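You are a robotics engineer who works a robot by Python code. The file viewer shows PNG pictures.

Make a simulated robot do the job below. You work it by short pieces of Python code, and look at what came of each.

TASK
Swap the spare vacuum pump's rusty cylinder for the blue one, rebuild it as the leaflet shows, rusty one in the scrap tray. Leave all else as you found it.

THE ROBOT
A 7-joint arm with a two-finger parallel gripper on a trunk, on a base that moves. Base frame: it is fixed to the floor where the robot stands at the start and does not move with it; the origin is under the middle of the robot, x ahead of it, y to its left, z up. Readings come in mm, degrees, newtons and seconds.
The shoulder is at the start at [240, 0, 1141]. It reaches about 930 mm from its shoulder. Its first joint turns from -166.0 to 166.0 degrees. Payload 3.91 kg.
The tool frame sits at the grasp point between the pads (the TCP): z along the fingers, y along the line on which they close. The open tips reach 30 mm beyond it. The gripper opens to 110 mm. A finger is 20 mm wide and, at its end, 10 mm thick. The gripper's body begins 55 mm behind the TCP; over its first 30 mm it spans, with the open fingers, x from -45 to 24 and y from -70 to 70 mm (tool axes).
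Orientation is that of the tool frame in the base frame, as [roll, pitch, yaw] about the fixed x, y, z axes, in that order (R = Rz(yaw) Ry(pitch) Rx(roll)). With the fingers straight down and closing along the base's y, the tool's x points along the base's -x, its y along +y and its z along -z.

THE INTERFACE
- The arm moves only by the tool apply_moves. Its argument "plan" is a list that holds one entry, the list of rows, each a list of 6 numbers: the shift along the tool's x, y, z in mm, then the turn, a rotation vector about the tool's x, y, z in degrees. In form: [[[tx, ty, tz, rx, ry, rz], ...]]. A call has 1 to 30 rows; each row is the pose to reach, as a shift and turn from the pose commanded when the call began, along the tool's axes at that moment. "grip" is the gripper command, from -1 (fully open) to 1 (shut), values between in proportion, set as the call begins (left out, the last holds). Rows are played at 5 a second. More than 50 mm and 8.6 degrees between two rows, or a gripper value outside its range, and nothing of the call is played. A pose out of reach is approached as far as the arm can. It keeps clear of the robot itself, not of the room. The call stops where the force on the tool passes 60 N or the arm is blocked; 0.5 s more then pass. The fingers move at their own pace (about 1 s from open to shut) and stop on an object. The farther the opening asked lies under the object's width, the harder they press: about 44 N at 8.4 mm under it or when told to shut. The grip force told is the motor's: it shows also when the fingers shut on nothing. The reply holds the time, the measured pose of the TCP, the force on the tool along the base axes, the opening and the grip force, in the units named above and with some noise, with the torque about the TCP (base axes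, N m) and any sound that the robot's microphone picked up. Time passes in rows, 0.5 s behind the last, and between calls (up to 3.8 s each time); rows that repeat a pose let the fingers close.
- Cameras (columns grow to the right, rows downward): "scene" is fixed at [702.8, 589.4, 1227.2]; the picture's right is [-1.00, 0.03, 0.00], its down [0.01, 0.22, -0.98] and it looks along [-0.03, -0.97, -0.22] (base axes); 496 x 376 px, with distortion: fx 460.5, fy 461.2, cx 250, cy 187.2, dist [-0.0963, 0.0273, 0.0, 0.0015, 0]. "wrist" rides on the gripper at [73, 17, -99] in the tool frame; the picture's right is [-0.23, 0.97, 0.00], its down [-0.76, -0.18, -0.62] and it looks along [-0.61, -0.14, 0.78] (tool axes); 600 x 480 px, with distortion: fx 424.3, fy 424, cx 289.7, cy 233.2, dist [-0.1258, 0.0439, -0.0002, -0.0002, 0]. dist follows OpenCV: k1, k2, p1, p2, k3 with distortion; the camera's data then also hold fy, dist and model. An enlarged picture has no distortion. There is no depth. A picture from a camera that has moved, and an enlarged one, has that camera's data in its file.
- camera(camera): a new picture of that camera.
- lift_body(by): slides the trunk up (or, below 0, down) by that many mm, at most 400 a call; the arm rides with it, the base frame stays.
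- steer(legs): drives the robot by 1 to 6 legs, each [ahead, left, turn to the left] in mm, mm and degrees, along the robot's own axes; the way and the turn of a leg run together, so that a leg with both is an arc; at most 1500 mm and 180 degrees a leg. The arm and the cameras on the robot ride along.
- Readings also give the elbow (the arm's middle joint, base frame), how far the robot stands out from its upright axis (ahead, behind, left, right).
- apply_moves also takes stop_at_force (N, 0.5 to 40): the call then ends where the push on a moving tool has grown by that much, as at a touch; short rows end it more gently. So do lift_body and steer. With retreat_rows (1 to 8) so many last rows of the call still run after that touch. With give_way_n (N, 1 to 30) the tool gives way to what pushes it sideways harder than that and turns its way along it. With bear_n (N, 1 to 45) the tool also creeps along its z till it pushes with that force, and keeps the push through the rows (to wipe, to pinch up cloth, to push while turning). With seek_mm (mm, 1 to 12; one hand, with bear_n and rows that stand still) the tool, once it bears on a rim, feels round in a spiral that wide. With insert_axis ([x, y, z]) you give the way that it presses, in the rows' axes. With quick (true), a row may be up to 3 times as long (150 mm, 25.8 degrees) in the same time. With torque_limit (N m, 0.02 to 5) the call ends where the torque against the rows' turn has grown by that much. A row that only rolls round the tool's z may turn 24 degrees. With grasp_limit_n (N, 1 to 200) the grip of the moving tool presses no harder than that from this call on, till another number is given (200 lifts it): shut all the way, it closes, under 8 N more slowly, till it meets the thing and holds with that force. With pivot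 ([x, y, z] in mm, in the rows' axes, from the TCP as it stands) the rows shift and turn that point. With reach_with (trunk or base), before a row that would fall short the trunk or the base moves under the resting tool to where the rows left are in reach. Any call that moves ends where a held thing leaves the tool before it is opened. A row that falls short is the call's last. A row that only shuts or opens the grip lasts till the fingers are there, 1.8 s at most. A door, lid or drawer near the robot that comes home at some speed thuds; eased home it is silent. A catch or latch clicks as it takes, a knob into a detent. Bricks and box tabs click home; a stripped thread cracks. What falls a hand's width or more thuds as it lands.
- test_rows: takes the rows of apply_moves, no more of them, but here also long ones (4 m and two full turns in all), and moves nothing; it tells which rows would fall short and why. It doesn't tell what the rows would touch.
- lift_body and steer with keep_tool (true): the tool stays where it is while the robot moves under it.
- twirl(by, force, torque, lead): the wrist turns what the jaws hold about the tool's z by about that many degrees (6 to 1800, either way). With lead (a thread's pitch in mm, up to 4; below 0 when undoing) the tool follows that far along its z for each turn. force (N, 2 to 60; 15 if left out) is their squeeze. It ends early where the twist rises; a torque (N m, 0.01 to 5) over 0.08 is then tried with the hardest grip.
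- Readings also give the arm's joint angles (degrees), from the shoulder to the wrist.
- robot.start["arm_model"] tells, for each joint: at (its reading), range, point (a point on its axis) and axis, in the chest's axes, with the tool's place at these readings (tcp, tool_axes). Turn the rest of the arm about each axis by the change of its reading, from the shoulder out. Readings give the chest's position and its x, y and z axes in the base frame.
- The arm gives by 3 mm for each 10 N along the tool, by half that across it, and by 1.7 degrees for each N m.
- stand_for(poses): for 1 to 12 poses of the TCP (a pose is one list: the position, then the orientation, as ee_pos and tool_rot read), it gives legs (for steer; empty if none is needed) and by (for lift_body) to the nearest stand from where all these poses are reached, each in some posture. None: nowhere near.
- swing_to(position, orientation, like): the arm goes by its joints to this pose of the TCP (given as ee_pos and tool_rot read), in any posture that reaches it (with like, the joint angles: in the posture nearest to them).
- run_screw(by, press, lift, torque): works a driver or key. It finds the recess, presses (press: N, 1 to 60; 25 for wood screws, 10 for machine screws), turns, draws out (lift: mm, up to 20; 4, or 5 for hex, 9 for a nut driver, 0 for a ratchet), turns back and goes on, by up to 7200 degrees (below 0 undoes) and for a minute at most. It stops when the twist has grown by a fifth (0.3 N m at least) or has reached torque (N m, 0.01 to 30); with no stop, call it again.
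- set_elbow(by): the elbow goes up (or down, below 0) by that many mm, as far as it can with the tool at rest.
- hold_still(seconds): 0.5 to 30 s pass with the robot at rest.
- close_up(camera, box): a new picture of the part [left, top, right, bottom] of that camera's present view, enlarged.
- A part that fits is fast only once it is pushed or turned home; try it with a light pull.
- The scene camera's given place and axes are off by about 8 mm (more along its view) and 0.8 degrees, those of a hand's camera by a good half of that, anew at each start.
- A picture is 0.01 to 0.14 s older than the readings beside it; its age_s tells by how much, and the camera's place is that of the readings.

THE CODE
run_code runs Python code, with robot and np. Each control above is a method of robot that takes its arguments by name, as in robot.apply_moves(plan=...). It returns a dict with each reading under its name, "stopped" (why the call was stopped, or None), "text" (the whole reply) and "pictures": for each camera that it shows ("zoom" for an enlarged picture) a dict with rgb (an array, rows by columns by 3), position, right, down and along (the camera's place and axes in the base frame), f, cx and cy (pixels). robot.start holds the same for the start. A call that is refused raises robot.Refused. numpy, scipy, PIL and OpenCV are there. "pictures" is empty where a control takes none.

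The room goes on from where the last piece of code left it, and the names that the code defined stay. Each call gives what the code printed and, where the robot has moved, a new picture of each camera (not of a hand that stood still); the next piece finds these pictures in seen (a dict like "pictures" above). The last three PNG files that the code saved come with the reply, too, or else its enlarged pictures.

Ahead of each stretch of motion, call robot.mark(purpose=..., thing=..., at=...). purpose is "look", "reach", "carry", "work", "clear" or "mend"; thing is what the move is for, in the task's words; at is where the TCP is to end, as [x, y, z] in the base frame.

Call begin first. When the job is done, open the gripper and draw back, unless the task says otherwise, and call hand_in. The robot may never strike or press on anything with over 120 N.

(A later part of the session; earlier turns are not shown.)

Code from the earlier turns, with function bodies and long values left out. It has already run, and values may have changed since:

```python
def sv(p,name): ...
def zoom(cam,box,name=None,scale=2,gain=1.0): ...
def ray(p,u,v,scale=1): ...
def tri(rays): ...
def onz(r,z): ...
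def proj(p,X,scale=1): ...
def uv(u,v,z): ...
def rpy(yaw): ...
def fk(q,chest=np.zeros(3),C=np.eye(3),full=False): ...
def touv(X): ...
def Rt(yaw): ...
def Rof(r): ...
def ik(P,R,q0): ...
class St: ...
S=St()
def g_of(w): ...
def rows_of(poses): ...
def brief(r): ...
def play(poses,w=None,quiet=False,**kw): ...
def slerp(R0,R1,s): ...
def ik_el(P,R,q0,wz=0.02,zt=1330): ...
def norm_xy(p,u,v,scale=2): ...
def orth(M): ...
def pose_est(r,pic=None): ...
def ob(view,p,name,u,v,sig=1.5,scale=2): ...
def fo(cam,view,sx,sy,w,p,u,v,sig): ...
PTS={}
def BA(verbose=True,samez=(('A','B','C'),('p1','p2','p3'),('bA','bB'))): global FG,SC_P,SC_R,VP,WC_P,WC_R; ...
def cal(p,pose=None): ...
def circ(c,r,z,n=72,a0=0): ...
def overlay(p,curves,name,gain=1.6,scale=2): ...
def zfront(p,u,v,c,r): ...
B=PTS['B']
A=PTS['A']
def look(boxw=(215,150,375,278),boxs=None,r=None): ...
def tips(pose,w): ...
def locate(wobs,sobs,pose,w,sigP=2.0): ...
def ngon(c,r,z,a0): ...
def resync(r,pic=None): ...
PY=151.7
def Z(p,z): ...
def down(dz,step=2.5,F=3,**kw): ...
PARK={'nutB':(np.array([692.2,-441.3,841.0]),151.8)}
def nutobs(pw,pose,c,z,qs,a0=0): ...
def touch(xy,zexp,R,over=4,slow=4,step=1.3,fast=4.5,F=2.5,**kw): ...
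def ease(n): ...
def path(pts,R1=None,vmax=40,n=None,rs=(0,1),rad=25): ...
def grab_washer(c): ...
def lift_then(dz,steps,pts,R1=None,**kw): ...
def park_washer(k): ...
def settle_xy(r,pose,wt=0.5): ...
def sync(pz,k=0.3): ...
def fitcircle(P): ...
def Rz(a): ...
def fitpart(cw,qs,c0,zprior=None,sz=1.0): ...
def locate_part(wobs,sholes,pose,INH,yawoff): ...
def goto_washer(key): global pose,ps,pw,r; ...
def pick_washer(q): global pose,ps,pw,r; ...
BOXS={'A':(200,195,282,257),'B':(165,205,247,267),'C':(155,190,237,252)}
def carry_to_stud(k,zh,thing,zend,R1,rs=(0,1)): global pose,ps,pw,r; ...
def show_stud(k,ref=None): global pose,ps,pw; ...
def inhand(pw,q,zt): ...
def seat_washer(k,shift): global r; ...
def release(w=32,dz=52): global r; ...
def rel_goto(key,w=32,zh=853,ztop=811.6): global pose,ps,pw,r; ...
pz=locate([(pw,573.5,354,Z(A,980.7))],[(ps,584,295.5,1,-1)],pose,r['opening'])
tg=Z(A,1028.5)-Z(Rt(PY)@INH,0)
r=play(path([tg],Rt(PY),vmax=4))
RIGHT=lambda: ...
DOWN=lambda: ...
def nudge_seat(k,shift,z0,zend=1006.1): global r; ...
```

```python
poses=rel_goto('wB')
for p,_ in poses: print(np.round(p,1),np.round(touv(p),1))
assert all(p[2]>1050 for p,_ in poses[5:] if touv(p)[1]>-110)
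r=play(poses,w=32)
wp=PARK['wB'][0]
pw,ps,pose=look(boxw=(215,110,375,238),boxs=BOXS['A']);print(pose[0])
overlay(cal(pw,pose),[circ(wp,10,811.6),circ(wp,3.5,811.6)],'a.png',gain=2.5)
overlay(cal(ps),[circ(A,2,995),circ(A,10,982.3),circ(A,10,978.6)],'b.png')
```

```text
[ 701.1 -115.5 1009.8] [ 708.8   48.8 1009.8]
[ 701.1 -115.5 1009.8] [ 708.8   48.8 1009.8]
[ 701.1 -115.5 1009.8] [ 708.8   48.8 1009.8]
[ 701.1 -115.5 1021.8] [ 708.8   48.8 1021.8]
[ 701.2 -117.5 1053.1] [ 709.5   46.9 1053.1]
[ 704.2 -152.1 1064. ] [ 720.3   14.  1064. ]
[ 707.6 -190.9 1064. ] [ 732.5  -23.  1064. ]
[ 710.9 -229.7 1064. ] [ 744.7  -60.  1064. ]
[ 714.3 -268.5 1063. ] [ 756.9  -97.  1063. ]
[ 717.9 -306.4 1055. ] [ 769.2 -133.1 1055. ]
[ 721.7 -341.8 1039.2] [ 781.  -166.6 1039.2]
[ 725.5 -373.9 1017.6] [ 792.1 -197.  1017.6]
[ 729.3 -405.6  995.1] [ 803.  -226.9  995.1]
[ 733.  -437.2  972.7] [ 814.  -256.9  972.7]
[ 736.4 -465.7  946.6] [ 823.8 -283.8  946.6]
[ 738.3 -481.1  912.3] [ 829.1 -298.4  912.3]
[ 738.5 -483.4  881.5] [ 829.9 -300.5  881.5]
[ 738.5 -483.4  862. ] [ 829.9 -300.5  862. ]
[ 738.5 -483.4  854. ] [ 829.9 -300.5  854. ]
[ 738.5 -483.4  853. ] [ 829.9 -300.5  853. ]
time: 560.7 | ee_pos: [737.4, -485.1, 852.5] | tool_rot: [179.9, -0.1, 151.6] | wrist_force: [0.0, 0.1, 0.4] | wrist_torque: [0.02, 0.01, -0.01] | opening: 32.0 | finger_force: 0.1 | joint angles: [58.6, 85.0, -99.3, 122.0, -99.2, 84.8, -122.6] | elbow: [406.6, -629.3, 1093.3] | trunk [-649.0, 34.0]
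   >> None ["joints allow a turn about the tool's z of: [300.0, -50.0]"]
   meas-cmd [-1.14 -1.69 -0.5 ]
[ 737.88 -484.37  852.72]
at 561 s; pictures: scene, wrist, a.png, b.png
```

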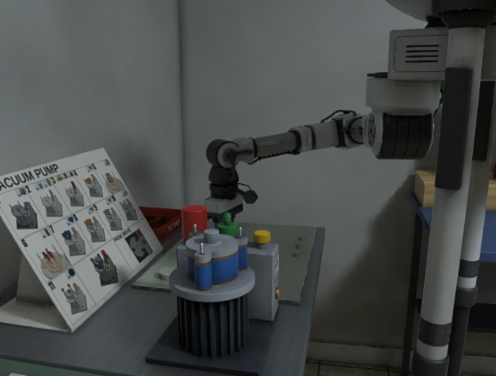

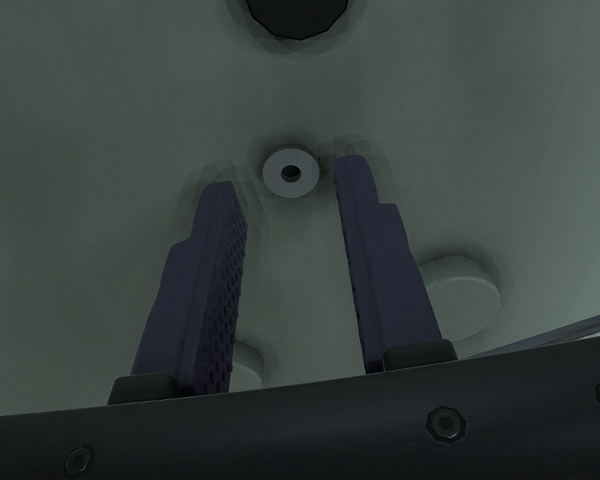

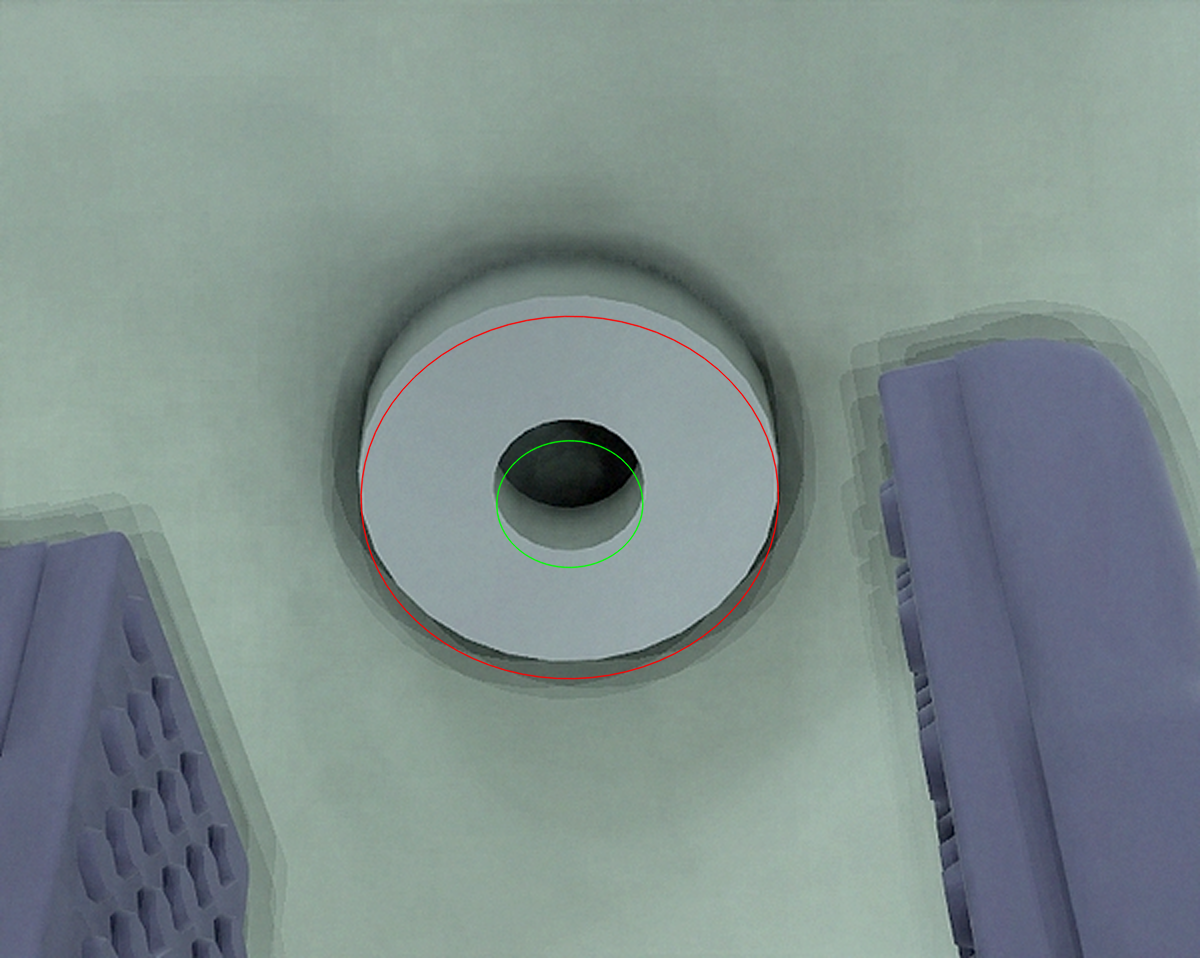

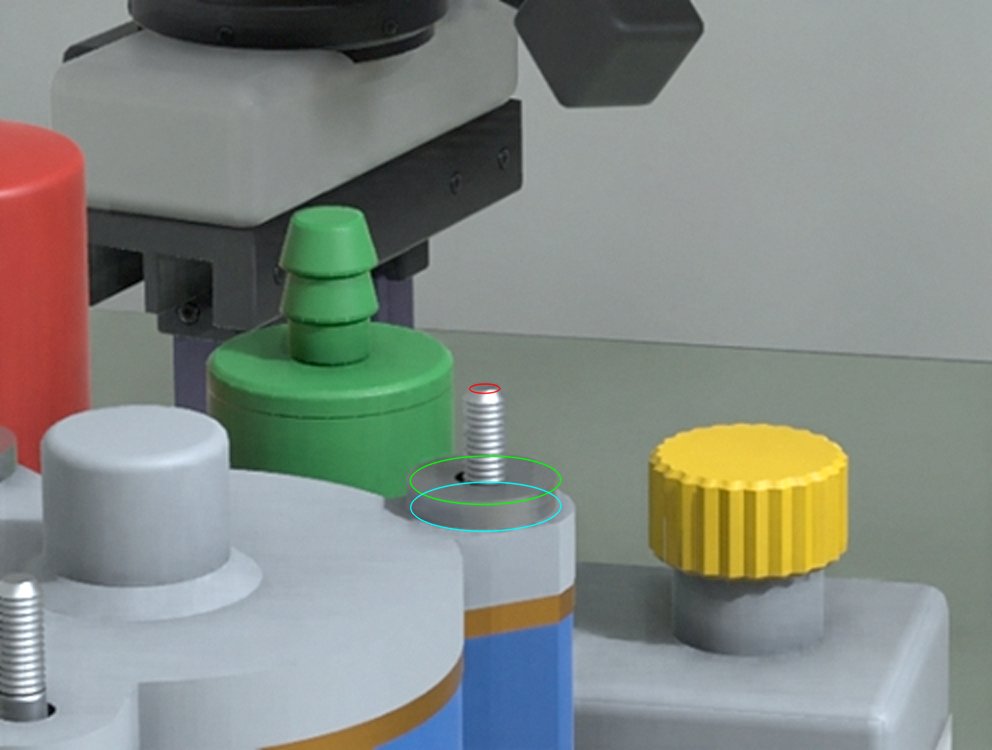

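```python
ok=pick_washer((569,484.5));print(ok)
if ok:
    import shutil; shutil.copy('a.png','c.png')
    carry_to_stud('B',1036,'washer onto its stud',1009.6,Rt(PY))
```

```text
washer [ 737.7 -482.7  811.6] [ -0.18   1.67 -41.12]
time: 562.9 | ee_pos: [738.2, -483.2, 838.1] | tool_rot: [179.9, -0.2, 151.6] | wrist_force: [-0.4, 0.3, 0.9] | wrist_torque: [-0.03, 0.0, 0.07] | opening: 29.0 | finger_force: 0.1 | joint angles: [58.6, 83.2, -100.9, 121.6, -101.4, 84.4, -122.7] | elbow: [406.7, -624.2, 1086.3] | trunk [-649.0, 33.0]
   >> stopped in row 8: the force on the tool changed by as much as was asked; the commanded pose now lies on the row's line, as far along as the tool got ["joints allow a turn about the tool's z of: [300.0, -50.0]", "stopped in row 8: the force on the tool changed by as much as was asked; the commanded pose now lies on the row's line, as far along as the tool got"]
   meas-cmd [ 0.5 -0.5  5.2]
time: 565.6 | ee_pos: [738.2, -483.1, 838.1] | tool_rot: [179.9, -0.2, 151.6] | wrist_force: [0.0, -0.1, 0.2] | wrist_torque: [-0.03, 0.01, 0.01] | opening: 18.1 | finger_force: 12.4 | joint angles: [58.6, 83.2, -100.9, 121.6, -101.4, 84.4, -122.7] | elbow: [406.7, -624.2, 1086.3] | trunk [-649.0, 33.0]
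   >> None ['mean force: [0.04, -0.15, 0.03]', "joints allow a turn about the tool's z of: [300.0, -50.0]"]
   meas-cmd [ 0.5 -0.4 -0.5]
[ 737.3  -482.83  838.41]
True
time: 569.4 | ee_pos: [756.6, -45.2, 1035.0] | tool_rot: [179.9, -0.2, 151.6] | wrist_force: [0.4, -0.1, 0.3] | wrist_torque: [0.02, 0.02, -0.02] | opening: 17.9 | finger_force: 12.0 | joint angles: [-6.4, 105.9, -83.4, 117.1, -72.9, 88.5, -62.7] | elbow: [715.4, -402.8, 1236.0] | trunk [-649.0, 33.0]
   >> None ["joints allow a turn about the tool's z of: [240.0, -110.0]"]
   meas-cmd [-0.8  -1.58 -1.  ]
[ 756.4   -44.23 1034.56]
at 569 s; pictures: scene, wrist, c.png, a.png, b.png
```

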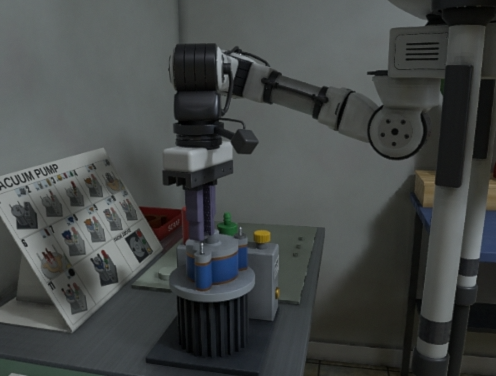

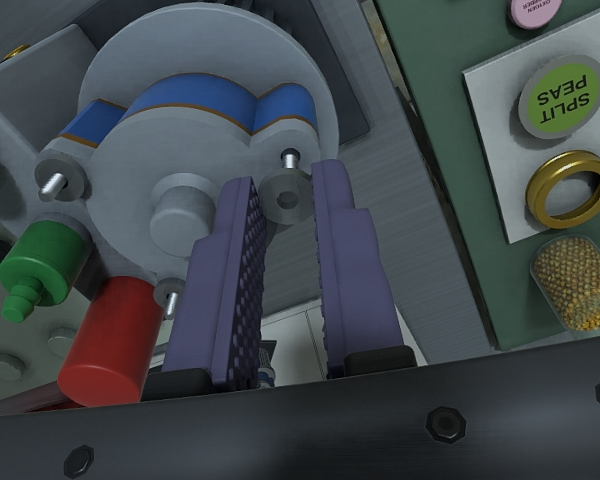

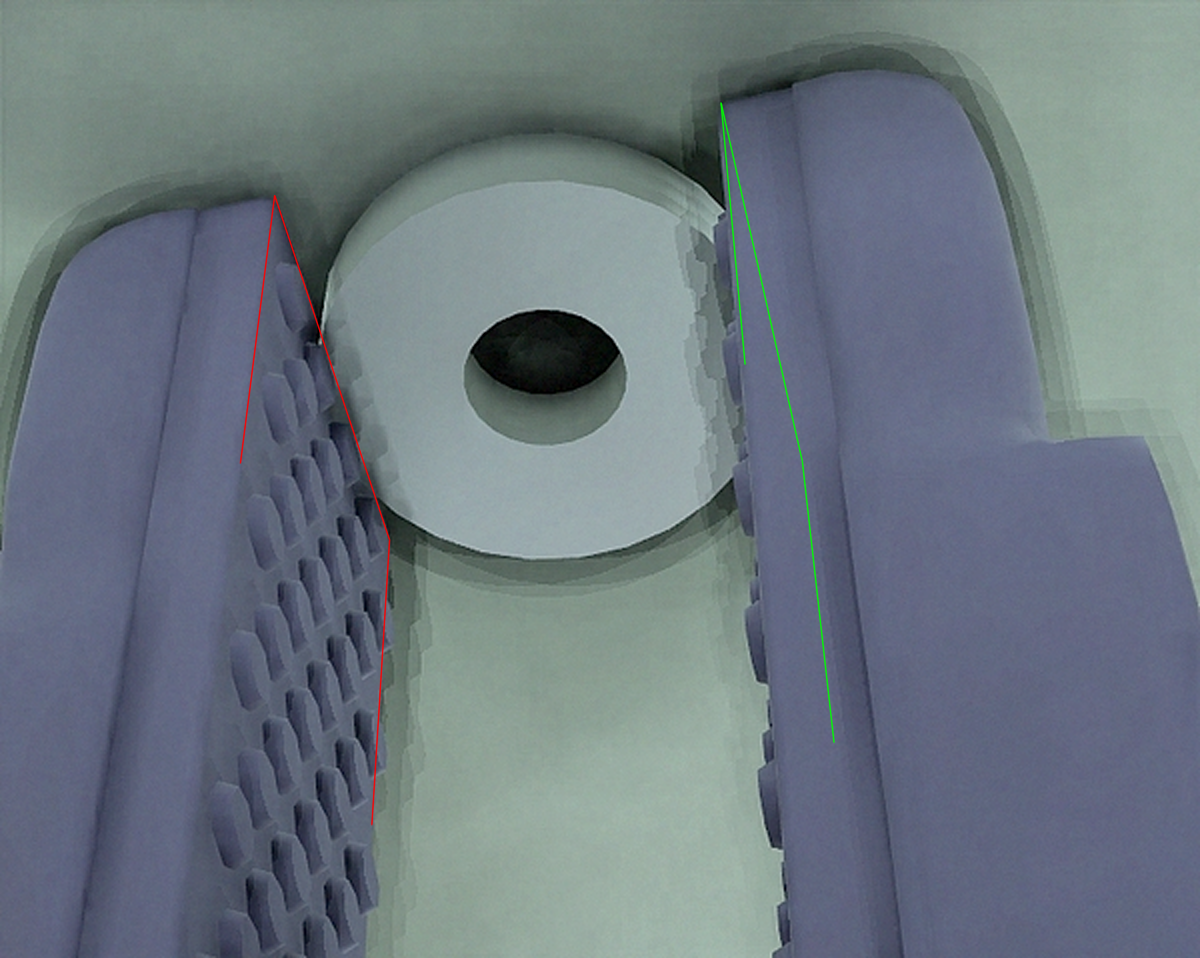

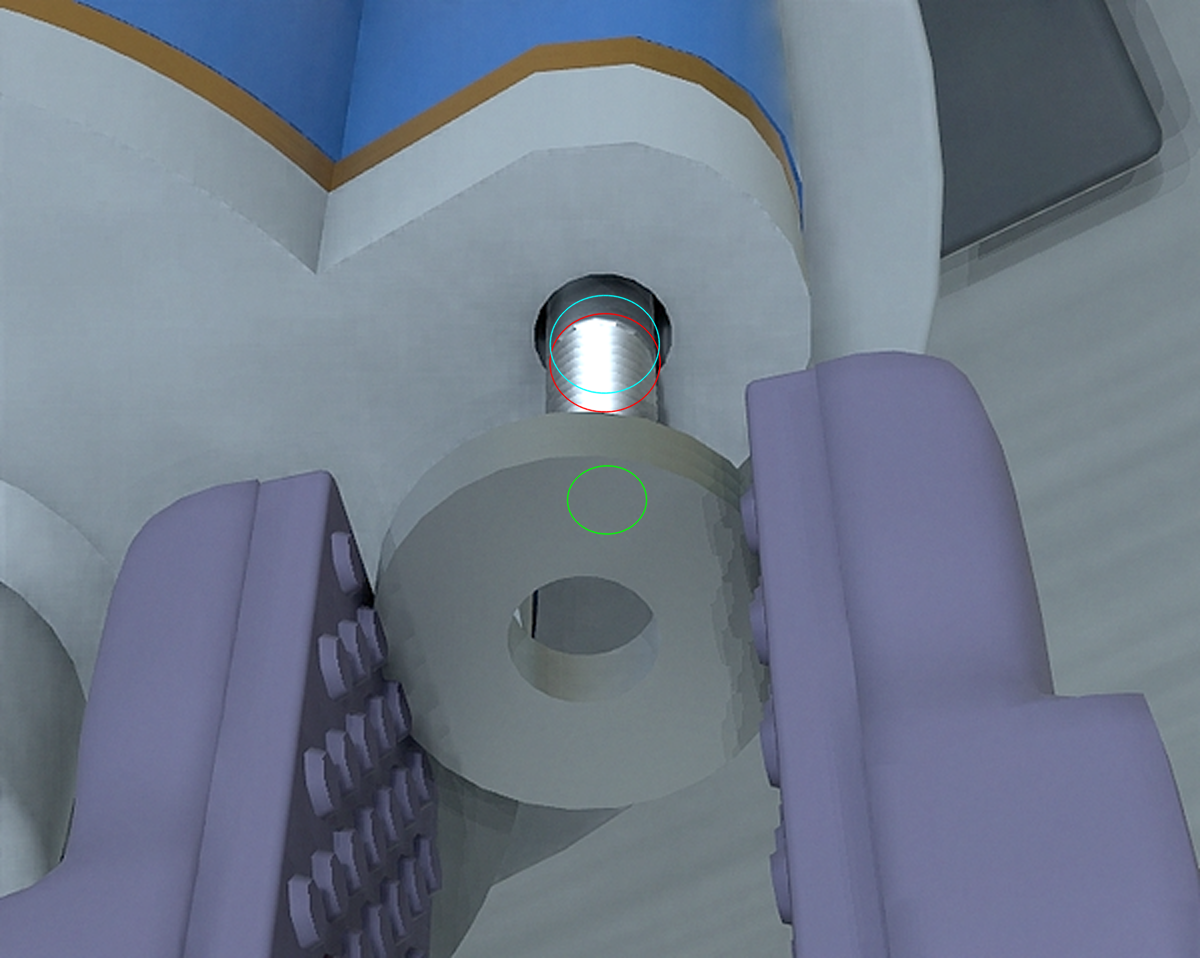

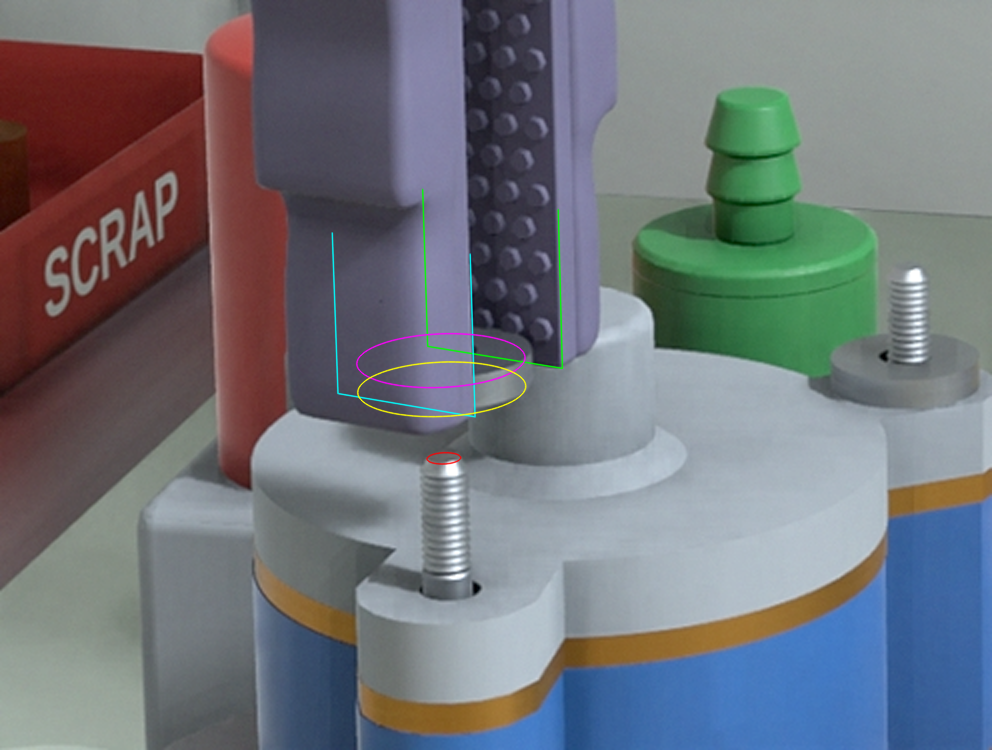

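```python
pz=locate([(pw,602,365,Z(B,980.7))],[(ps,560,367,1,-1)],pose,r['opening']);print(pz[0],S.P)
INH=inhand(pw,(582.5,638),27.2);print(INH)
tg=Z(B,1028.5)-Z(Rt(PY)@INH,0);print(tg,tg-pz[0])
sync(pz,0.45);print(S.P,tg-S.P)
r=play(path([tg],Rt(PY),vmax=4))
show_stud('B',tg)
```

```text
resid [-0.25 -0.4   0.65  0.29]
[ 756.47  -44.04 1034.62] [ 757.4   -43.62 1036.  ]
[-0.5  -0.23 27.2 ]
[ 757.07  -43.18 1028.5 ] [ 0.6   0.86 -6.12]
[ 756.89  -43.85 1035.24] [ 0.18  0.67 -6.74]
time: 570.9 | ee_pos: [757.4, -41.9, 1027.4] | tool_rot: [179.9, -0.2, 151.6] | wrist_force: [-0.3, 0.2, 0.0] | wrist_torque: [0.0, 0.01, 0.04] | opening: 17.9 | finger_force: 12.2 | joint angles: [-6.7, 105.5, -84.2, 117.2, -73.6, 87.9, -62.5] | elbow: [719.8, -405.5, 1233.7] | trunk [-649.0, 33.0]
   >> None ["joints allow a turn about the tool's z of: [240.0, -110.0]"]
   meas-cmd [ 0.33  1.28 -1.1 ]
[ 756.95  -42.68 1026.71]
at 571 s; pictures: scene, wrist, a.png, b.png
```

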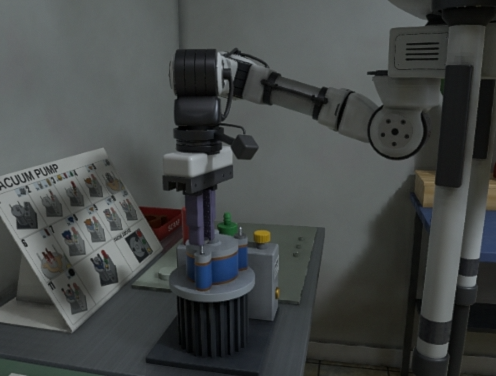

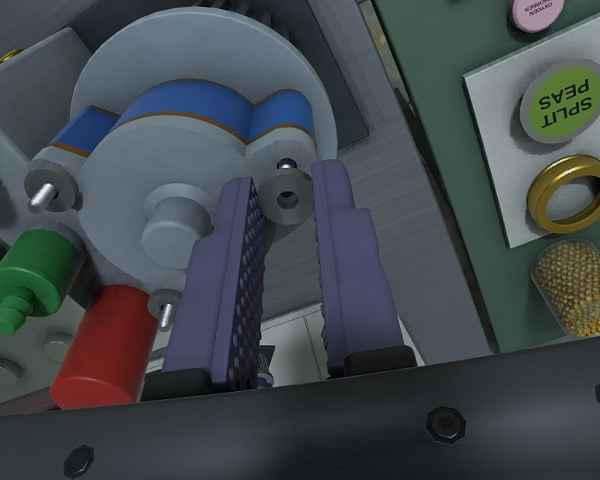

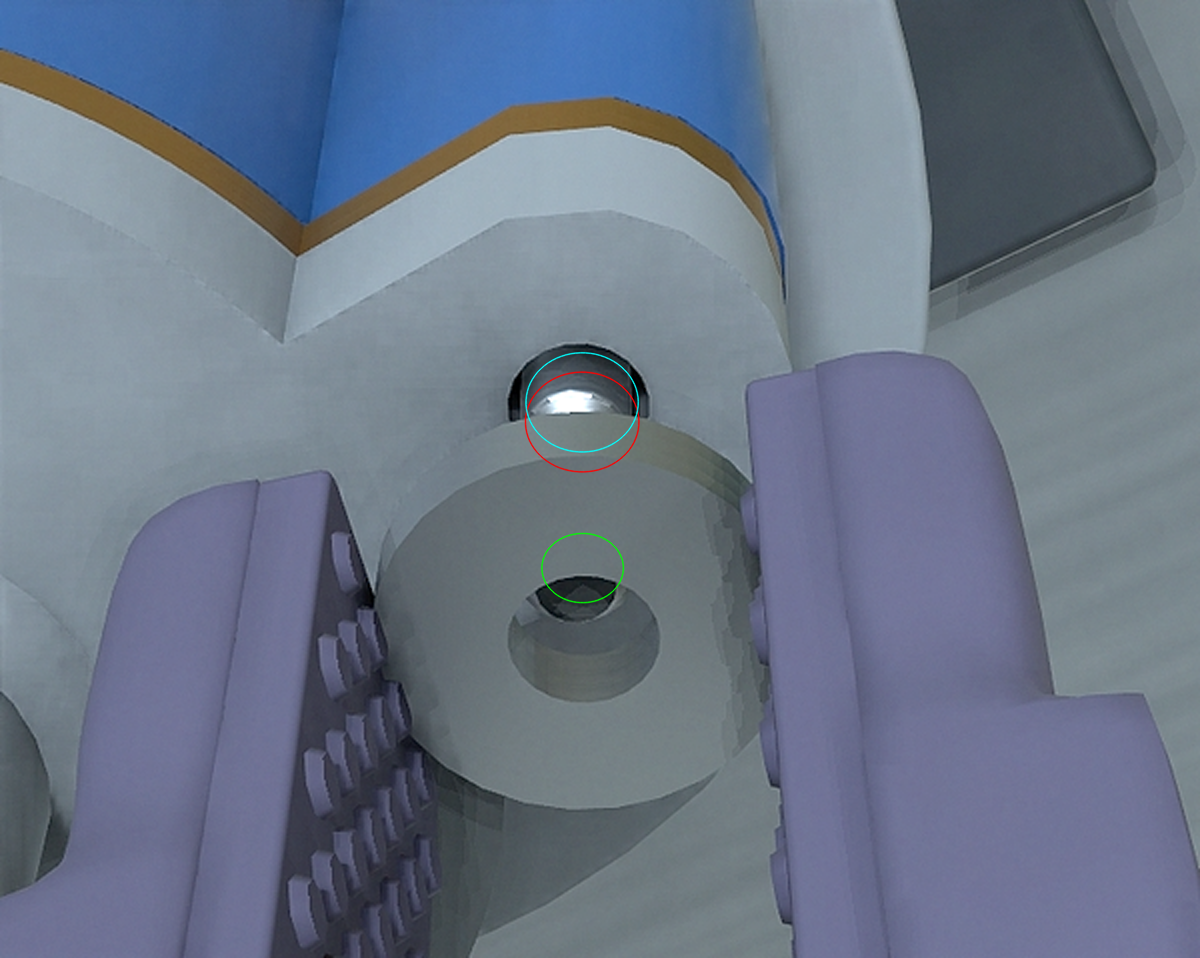

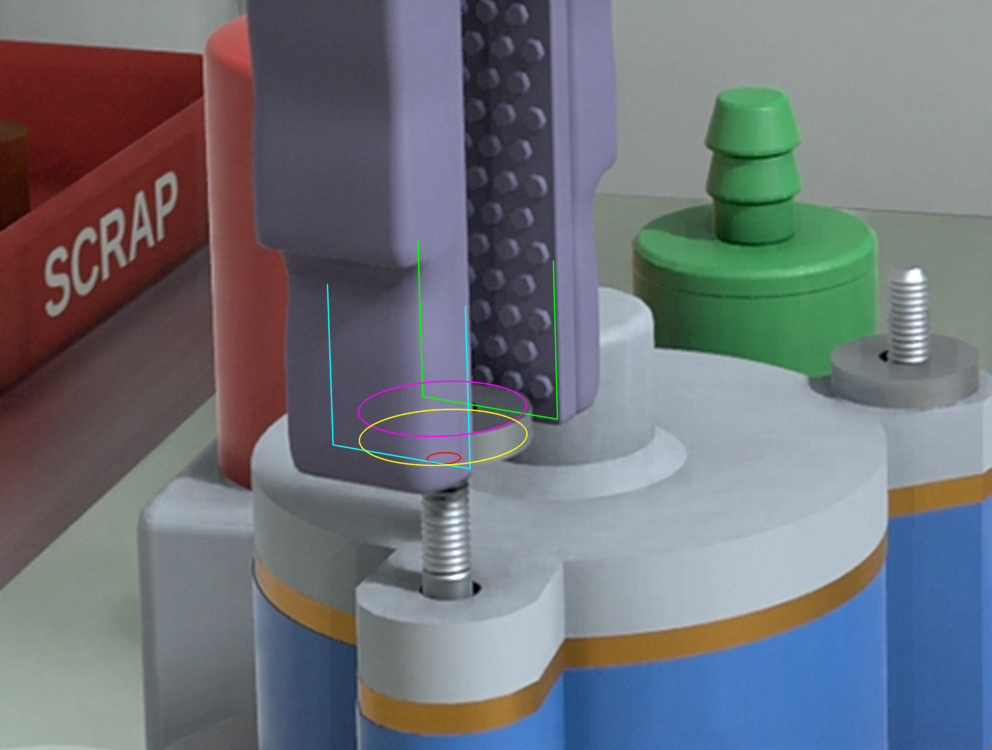

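```python
seat_washer('B',0.4*DOWN()-0.12*RIGHT())
```

```text
time: 573.8 | ee_pos: [757.7, -43.4, 1009.0] | tool_rot: [179.9, -0.1, 151.6] | wrist_force: [1.0, -0.3, 0.0] | wrist_torque: [-0.03, -0.03, 0.03] | opening: 17.9 | finger_force: 12.2 | joint angles: [-6.8, 104.2, -86.4, 117.9, -75.7, 86.5, -62.2] | elbow: [722.2, -401.8, 1226.0] | trunk [-651.0, 31.0]
   >> stopped in row 12: the force on the tool changed by as much as was asked; the commanded pose now lies on the row's line, as far along as the tool got ["joints allow a turn about the tool's z of: [240.0, -110.0]", "stopped in row 12: the force on the tool changed by as much as was asked; the commanded pose now lies on the row's line, as far along as the tool got"]
   meas-cmd [0.41 0.13 3.2 ]
[ 757.38  -43.17 1008.87]
at 574 s; pictures: scene, wrist, a.png, b.png
```

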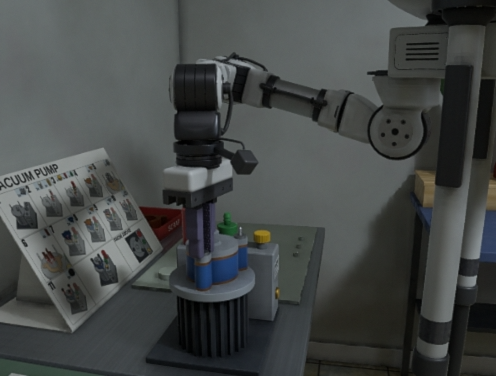

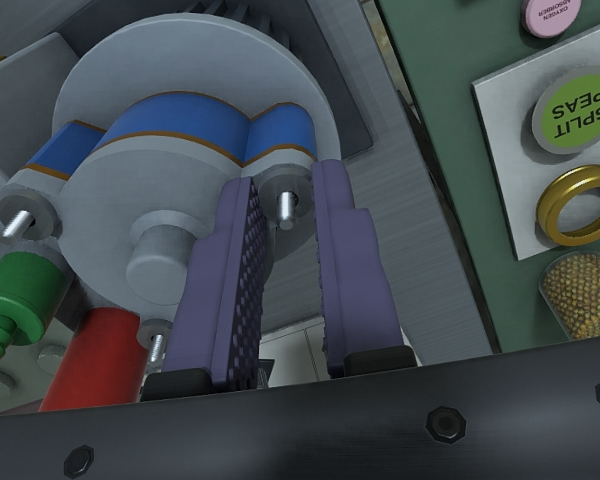

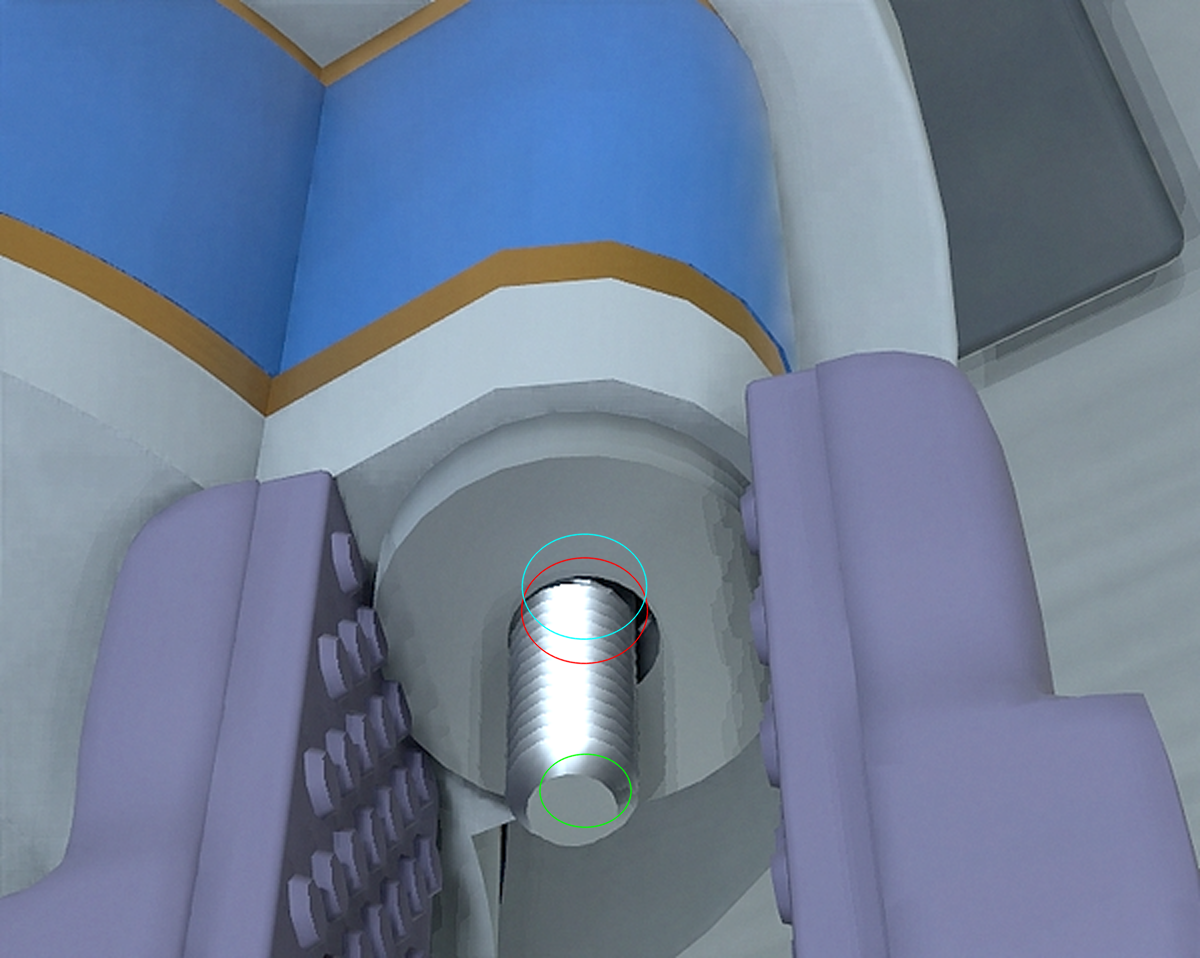

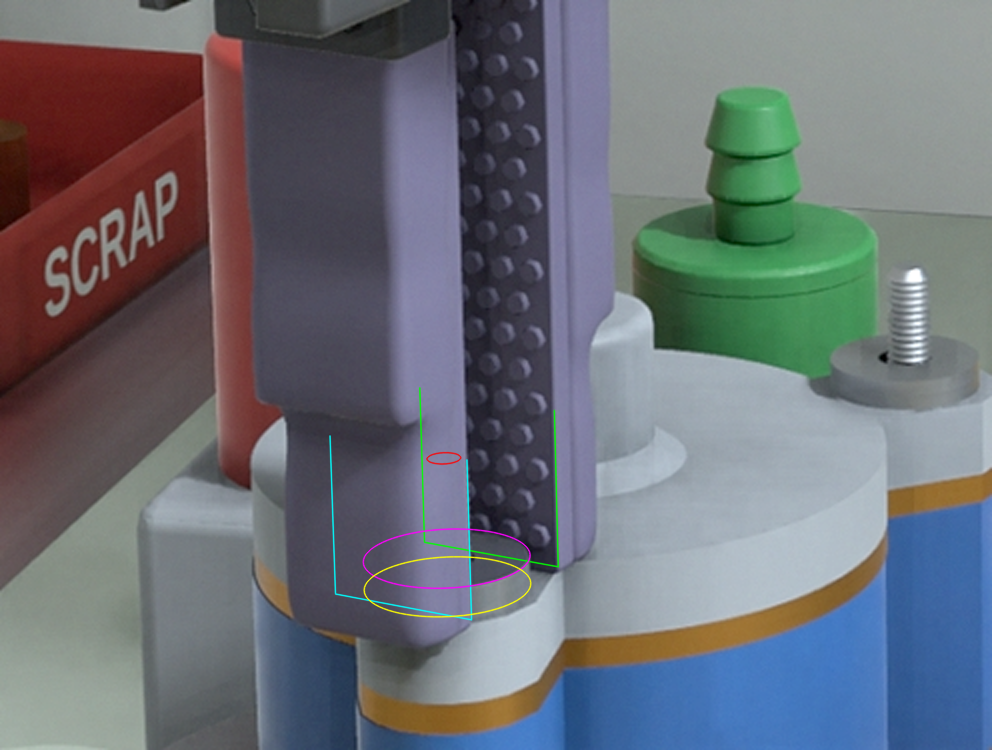

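```python
poses=rel_goto('nutC',zh=868)
for p,_ in poses: print(np.round(p,1),np.round(touv(p),1))
assert all(p[2]>1050 for p,_ in poses[5:] if touv(p)[1]>-105)
r=play(poses,w=40)
wp=PARK['nutC'][0]
pw,ps,pose=look(boxw=(205,110,375,246),boxs=BOXS['B']);print(pose[0])
overlay(cal(pw,pose),[circ(wp,14,824),circ(wp,3.3,824)],'a.png',gain=3.5)
overlay(cal(ps),[circ(B,2,995),circ(B,10,982.3),circ(B,10,978.6)],'b.png')
zoom('scene',(20,215,160,321),'c.png',1.6)
```

```text
[ 757.3  -43.5 1009. ] [ 747.   131.8 1009. ]
[ 757.3  -43.5 1009. ] [ 747.   131.8 1009. ]
[ 757.3  -43.5 1009. ] [ 747.   131.8 1009. ]
[ 757.3  -43.5 1021.1] [ 747.   131.8 1021.1]
[ 757.   -45.3 1052.7] [ 747.1  130.1 1052.7]
[ 750.9  -79.4 1064. ] [ 749.    95.5 1064. ]
[ 743.9 -118.  1064. ] [ 751.1   56.3 1064. ]
[ 737.  -156.6 1064. ] [ 753.2   17.1 1064. ]
[ 730.1 -195.2 1064. ] [ 755.4  -22.  1064. ]
[ 723.1 -233.8 1064. ] [ 757.5  -61.2 1064. ]
[ 716.6 -272.2 1060.8] [ 760.  -100.1 1060.8]
[ 713.1 -304.3 1039.8] [ 764.  -132.1 1039.8]
[ 714.2 -319.7 1004.1] [ 768.6 -146.8 1004.1]
[ 716.6 -327.4  965.7] [ 772.7 -153.8  965.7]
[ 718.1 -332.2  927.8] [ 775.3 -158.   927.8]
[ 718.6 -333.6  896.7] [ 776.1 -159.4  896.7]
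[ 718.6 -333.7  877. ] [ 776.1 -159.4  877. ]
[ 718.6 -333.7  869. ] [ 776.1 -159.4  869. ]
[ 718.6 -333.7  868. ] [ 776.1 -159.4  868. ]
time: 578.2 | ee_pos: [720.3, -335.1, 869.8] | tool_rot: [-179.8, 0.2, 151.7] | wrist_force: [0.3, 0.2, 0.5] | wrist_torque: [0.02, 0.0, 0.01] | opening: 40.1 | finger_force: 0.1 | joint angles: [44.8, 84.6, -99.3, 135.9, -100.7, 87.7, -95.1] | elbow: [493.6, -615.7, 1100.1] | trunk [-651.0, 31.0]
   >> None ["joints allow a turn about the tool's z of: [270.0, -80.0]"]
   meas-cmd [ 1.7 -1.4  1.8]
[ 720.23 -335.52  869.06]
at 578 s; pictures: scene, wrist, a.png, b.png, c.png
```

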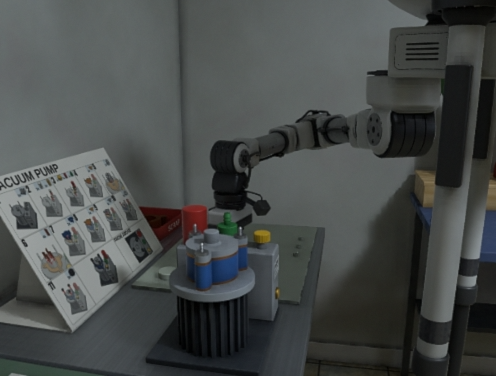

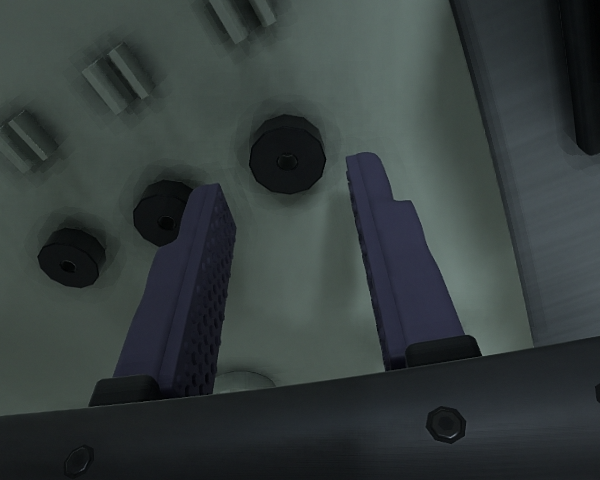

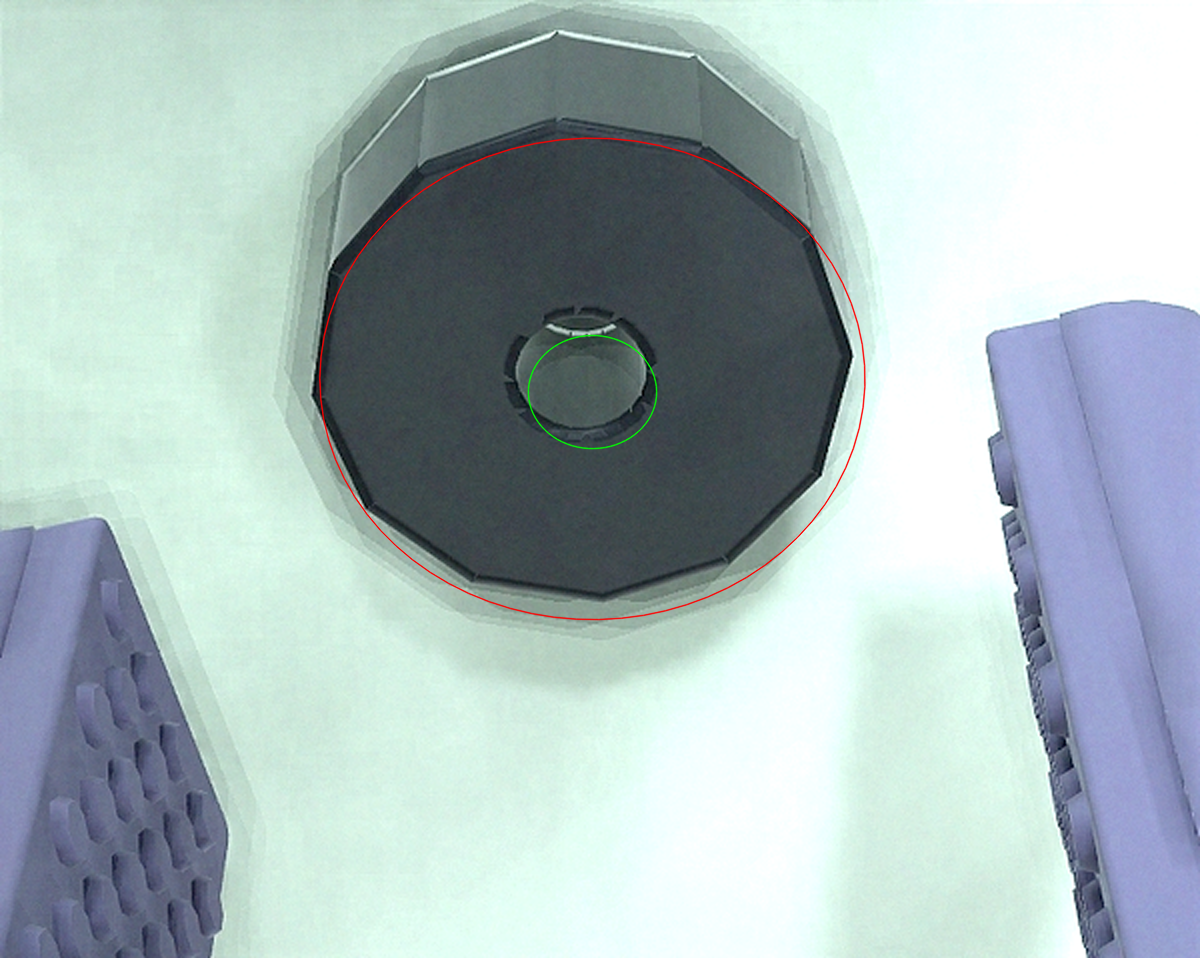

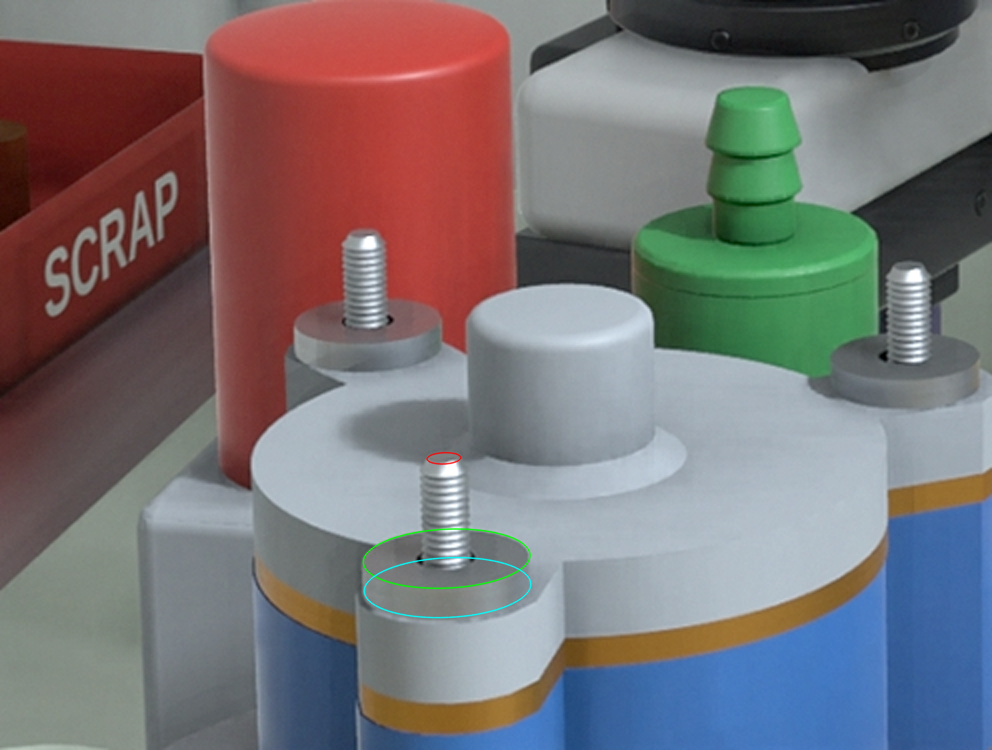

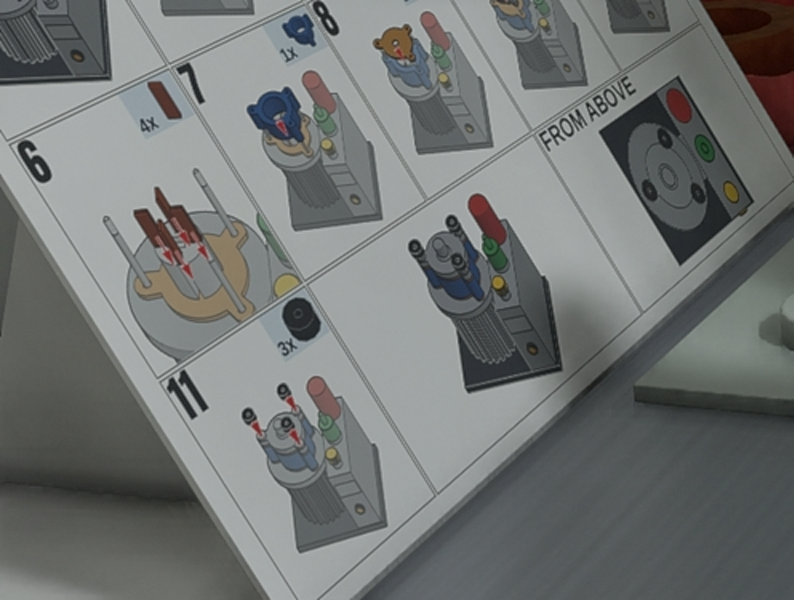

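```python
def nut_pose(qc,corners,z=824):
    cw=cal(pw,pose)
    c=onz(ray(cw,*qc,2),z)
    P=np.array([onz(ray(cw,*q,2),z) for q in corners])
    d=P-c; ang=np.degrees(np.arctan2(d[:,1],d[:,0]))
    a=np.degrees(np.angle(np.mean(np.exp(1j*np.radians(ang*12)))))/12
    print('centre',c,'radii',np.linalg.norm(d[:,:2],axis=1),'corner angle',a,'mean of corners',P.mean(0))
    # closing axis (tool y) points along yaw-90; flats' normals at a+15+30k
    y=a+15+90; y=y+30*np.round((PY-y)/30)
    return c,y
c,yN=nut_pose((581,374),[(314,397),(853,355),(561,118),(606,600),(330,270),(821,476),(368,509),(812,236)])
print(yN,c-pose[0],Rt(yN)[:,1],np.degrees(np.arctan2(Rt(yN)[1,1],Rt(yN)[0,1])))
```

```text
centre [ 717.43 -333.42  824.  ] radii [13.81 13.92 13.98 13.88 13.83 13.97 13.87 13.83] corner angle -6.669343893432182 mean of corners [ 717.55 -333.4   824.  ]
158.3306561065678 [ -2.8    2.1  -45.06] [0.37 0.93 0.  ] 68.33065610656782
at 578 s; pictures: none, as the robot has not moved
```

```python
def pick_nut(c,yN,zg=842):
    global r,pw,ps,pose
    sync(pose,0.4)
    robot.mark(purpose='reach',thing='thumb nut on the mat',at=[float(x) for x in Z(c,zg)])
    poses=path([Z(c,856),Z(c,zg)],Rt(yN),vmax=8,rs=(0,0.6),rad=6)
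    r=play(poses,w=36)
    pw,ps,pose=look(boxw=(205,140,375,276));print(pose[0],pose[0]-Z(c,zg))
    overlay(cal(pw,pose),[circ(c,3.3,824),circ(pose[0],3.3,824)],'c.png',gain=3.5)
    if np.linalg.norm((pose[0]-Z(c,zg)))>2.5: print('off');return False
    r=play([(S.P.copy(),S.R)]*4,w=0,grasp_limit_n=25)
    pw,ps,pose=look(boxw=(205,140,375,276));print(pose[0])
    overlay(cal(pw,pose),[circ(pose[0],3.3,824)]+tips(pose,r['opening']),'a.png',gain=3.5)
    return 23<r['opening']<28.5
ok=pick_nut(c,yN);print(ok)
```

```text
time: 580.1 | ee_pos: [716.0, -332.4, 842.2] | tool_rot: [-179.9, 0.2, 158.5] | wrist_force: [0.4, 0.2, -0.1] | wrist_torque: [-0.01, 0.01, 0.0] | opening: 37.0 | finger_force: 0.1 | joint angles: [44.7, 83.6, -103.9, 135.5, -104.6, 84.9, -101.6] | elbow: [489.6, -610.8, 1088.3] | trunk [-651.0, 31.0]
   >> None ["joints allow a turn about the tool's z of: [280.0, -70.0]"]
   meas-cmd [-1.43  1.02  0.2 ]
[ 716.72 -332.38  841.99] [-0.71  1.04 -0.01]
time: 581.7 | ee_pos: [716.1, -332.5, 842.2] | tool_rot: [-179.9, 0.2, 158.5] | wrist_force: [0.3, -0.2, 0.6] | wrist_torque: [-0.02, -0.04, 0.01] | opening: 26.1 | finger_force: 25.9 | joint angles: [44.7, 83.6, -103.9, 135.4, -104.5, 84.9, -101.6] | elbow: [489.6, -610.8, 1088.3] | trunk [-651.0, 31.0]
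   >> None ['mean force: [0.06, -0.13, -0.03]', "joints allow a turn about the tool's z of: [280.0, -70.0]"]
   meas-cmd [-1.33  0.92  0.2 ]
[ 716.82 -332.53  841.99]
True
at 582 s; pictures: scene, wrist, c.png, a.png
```

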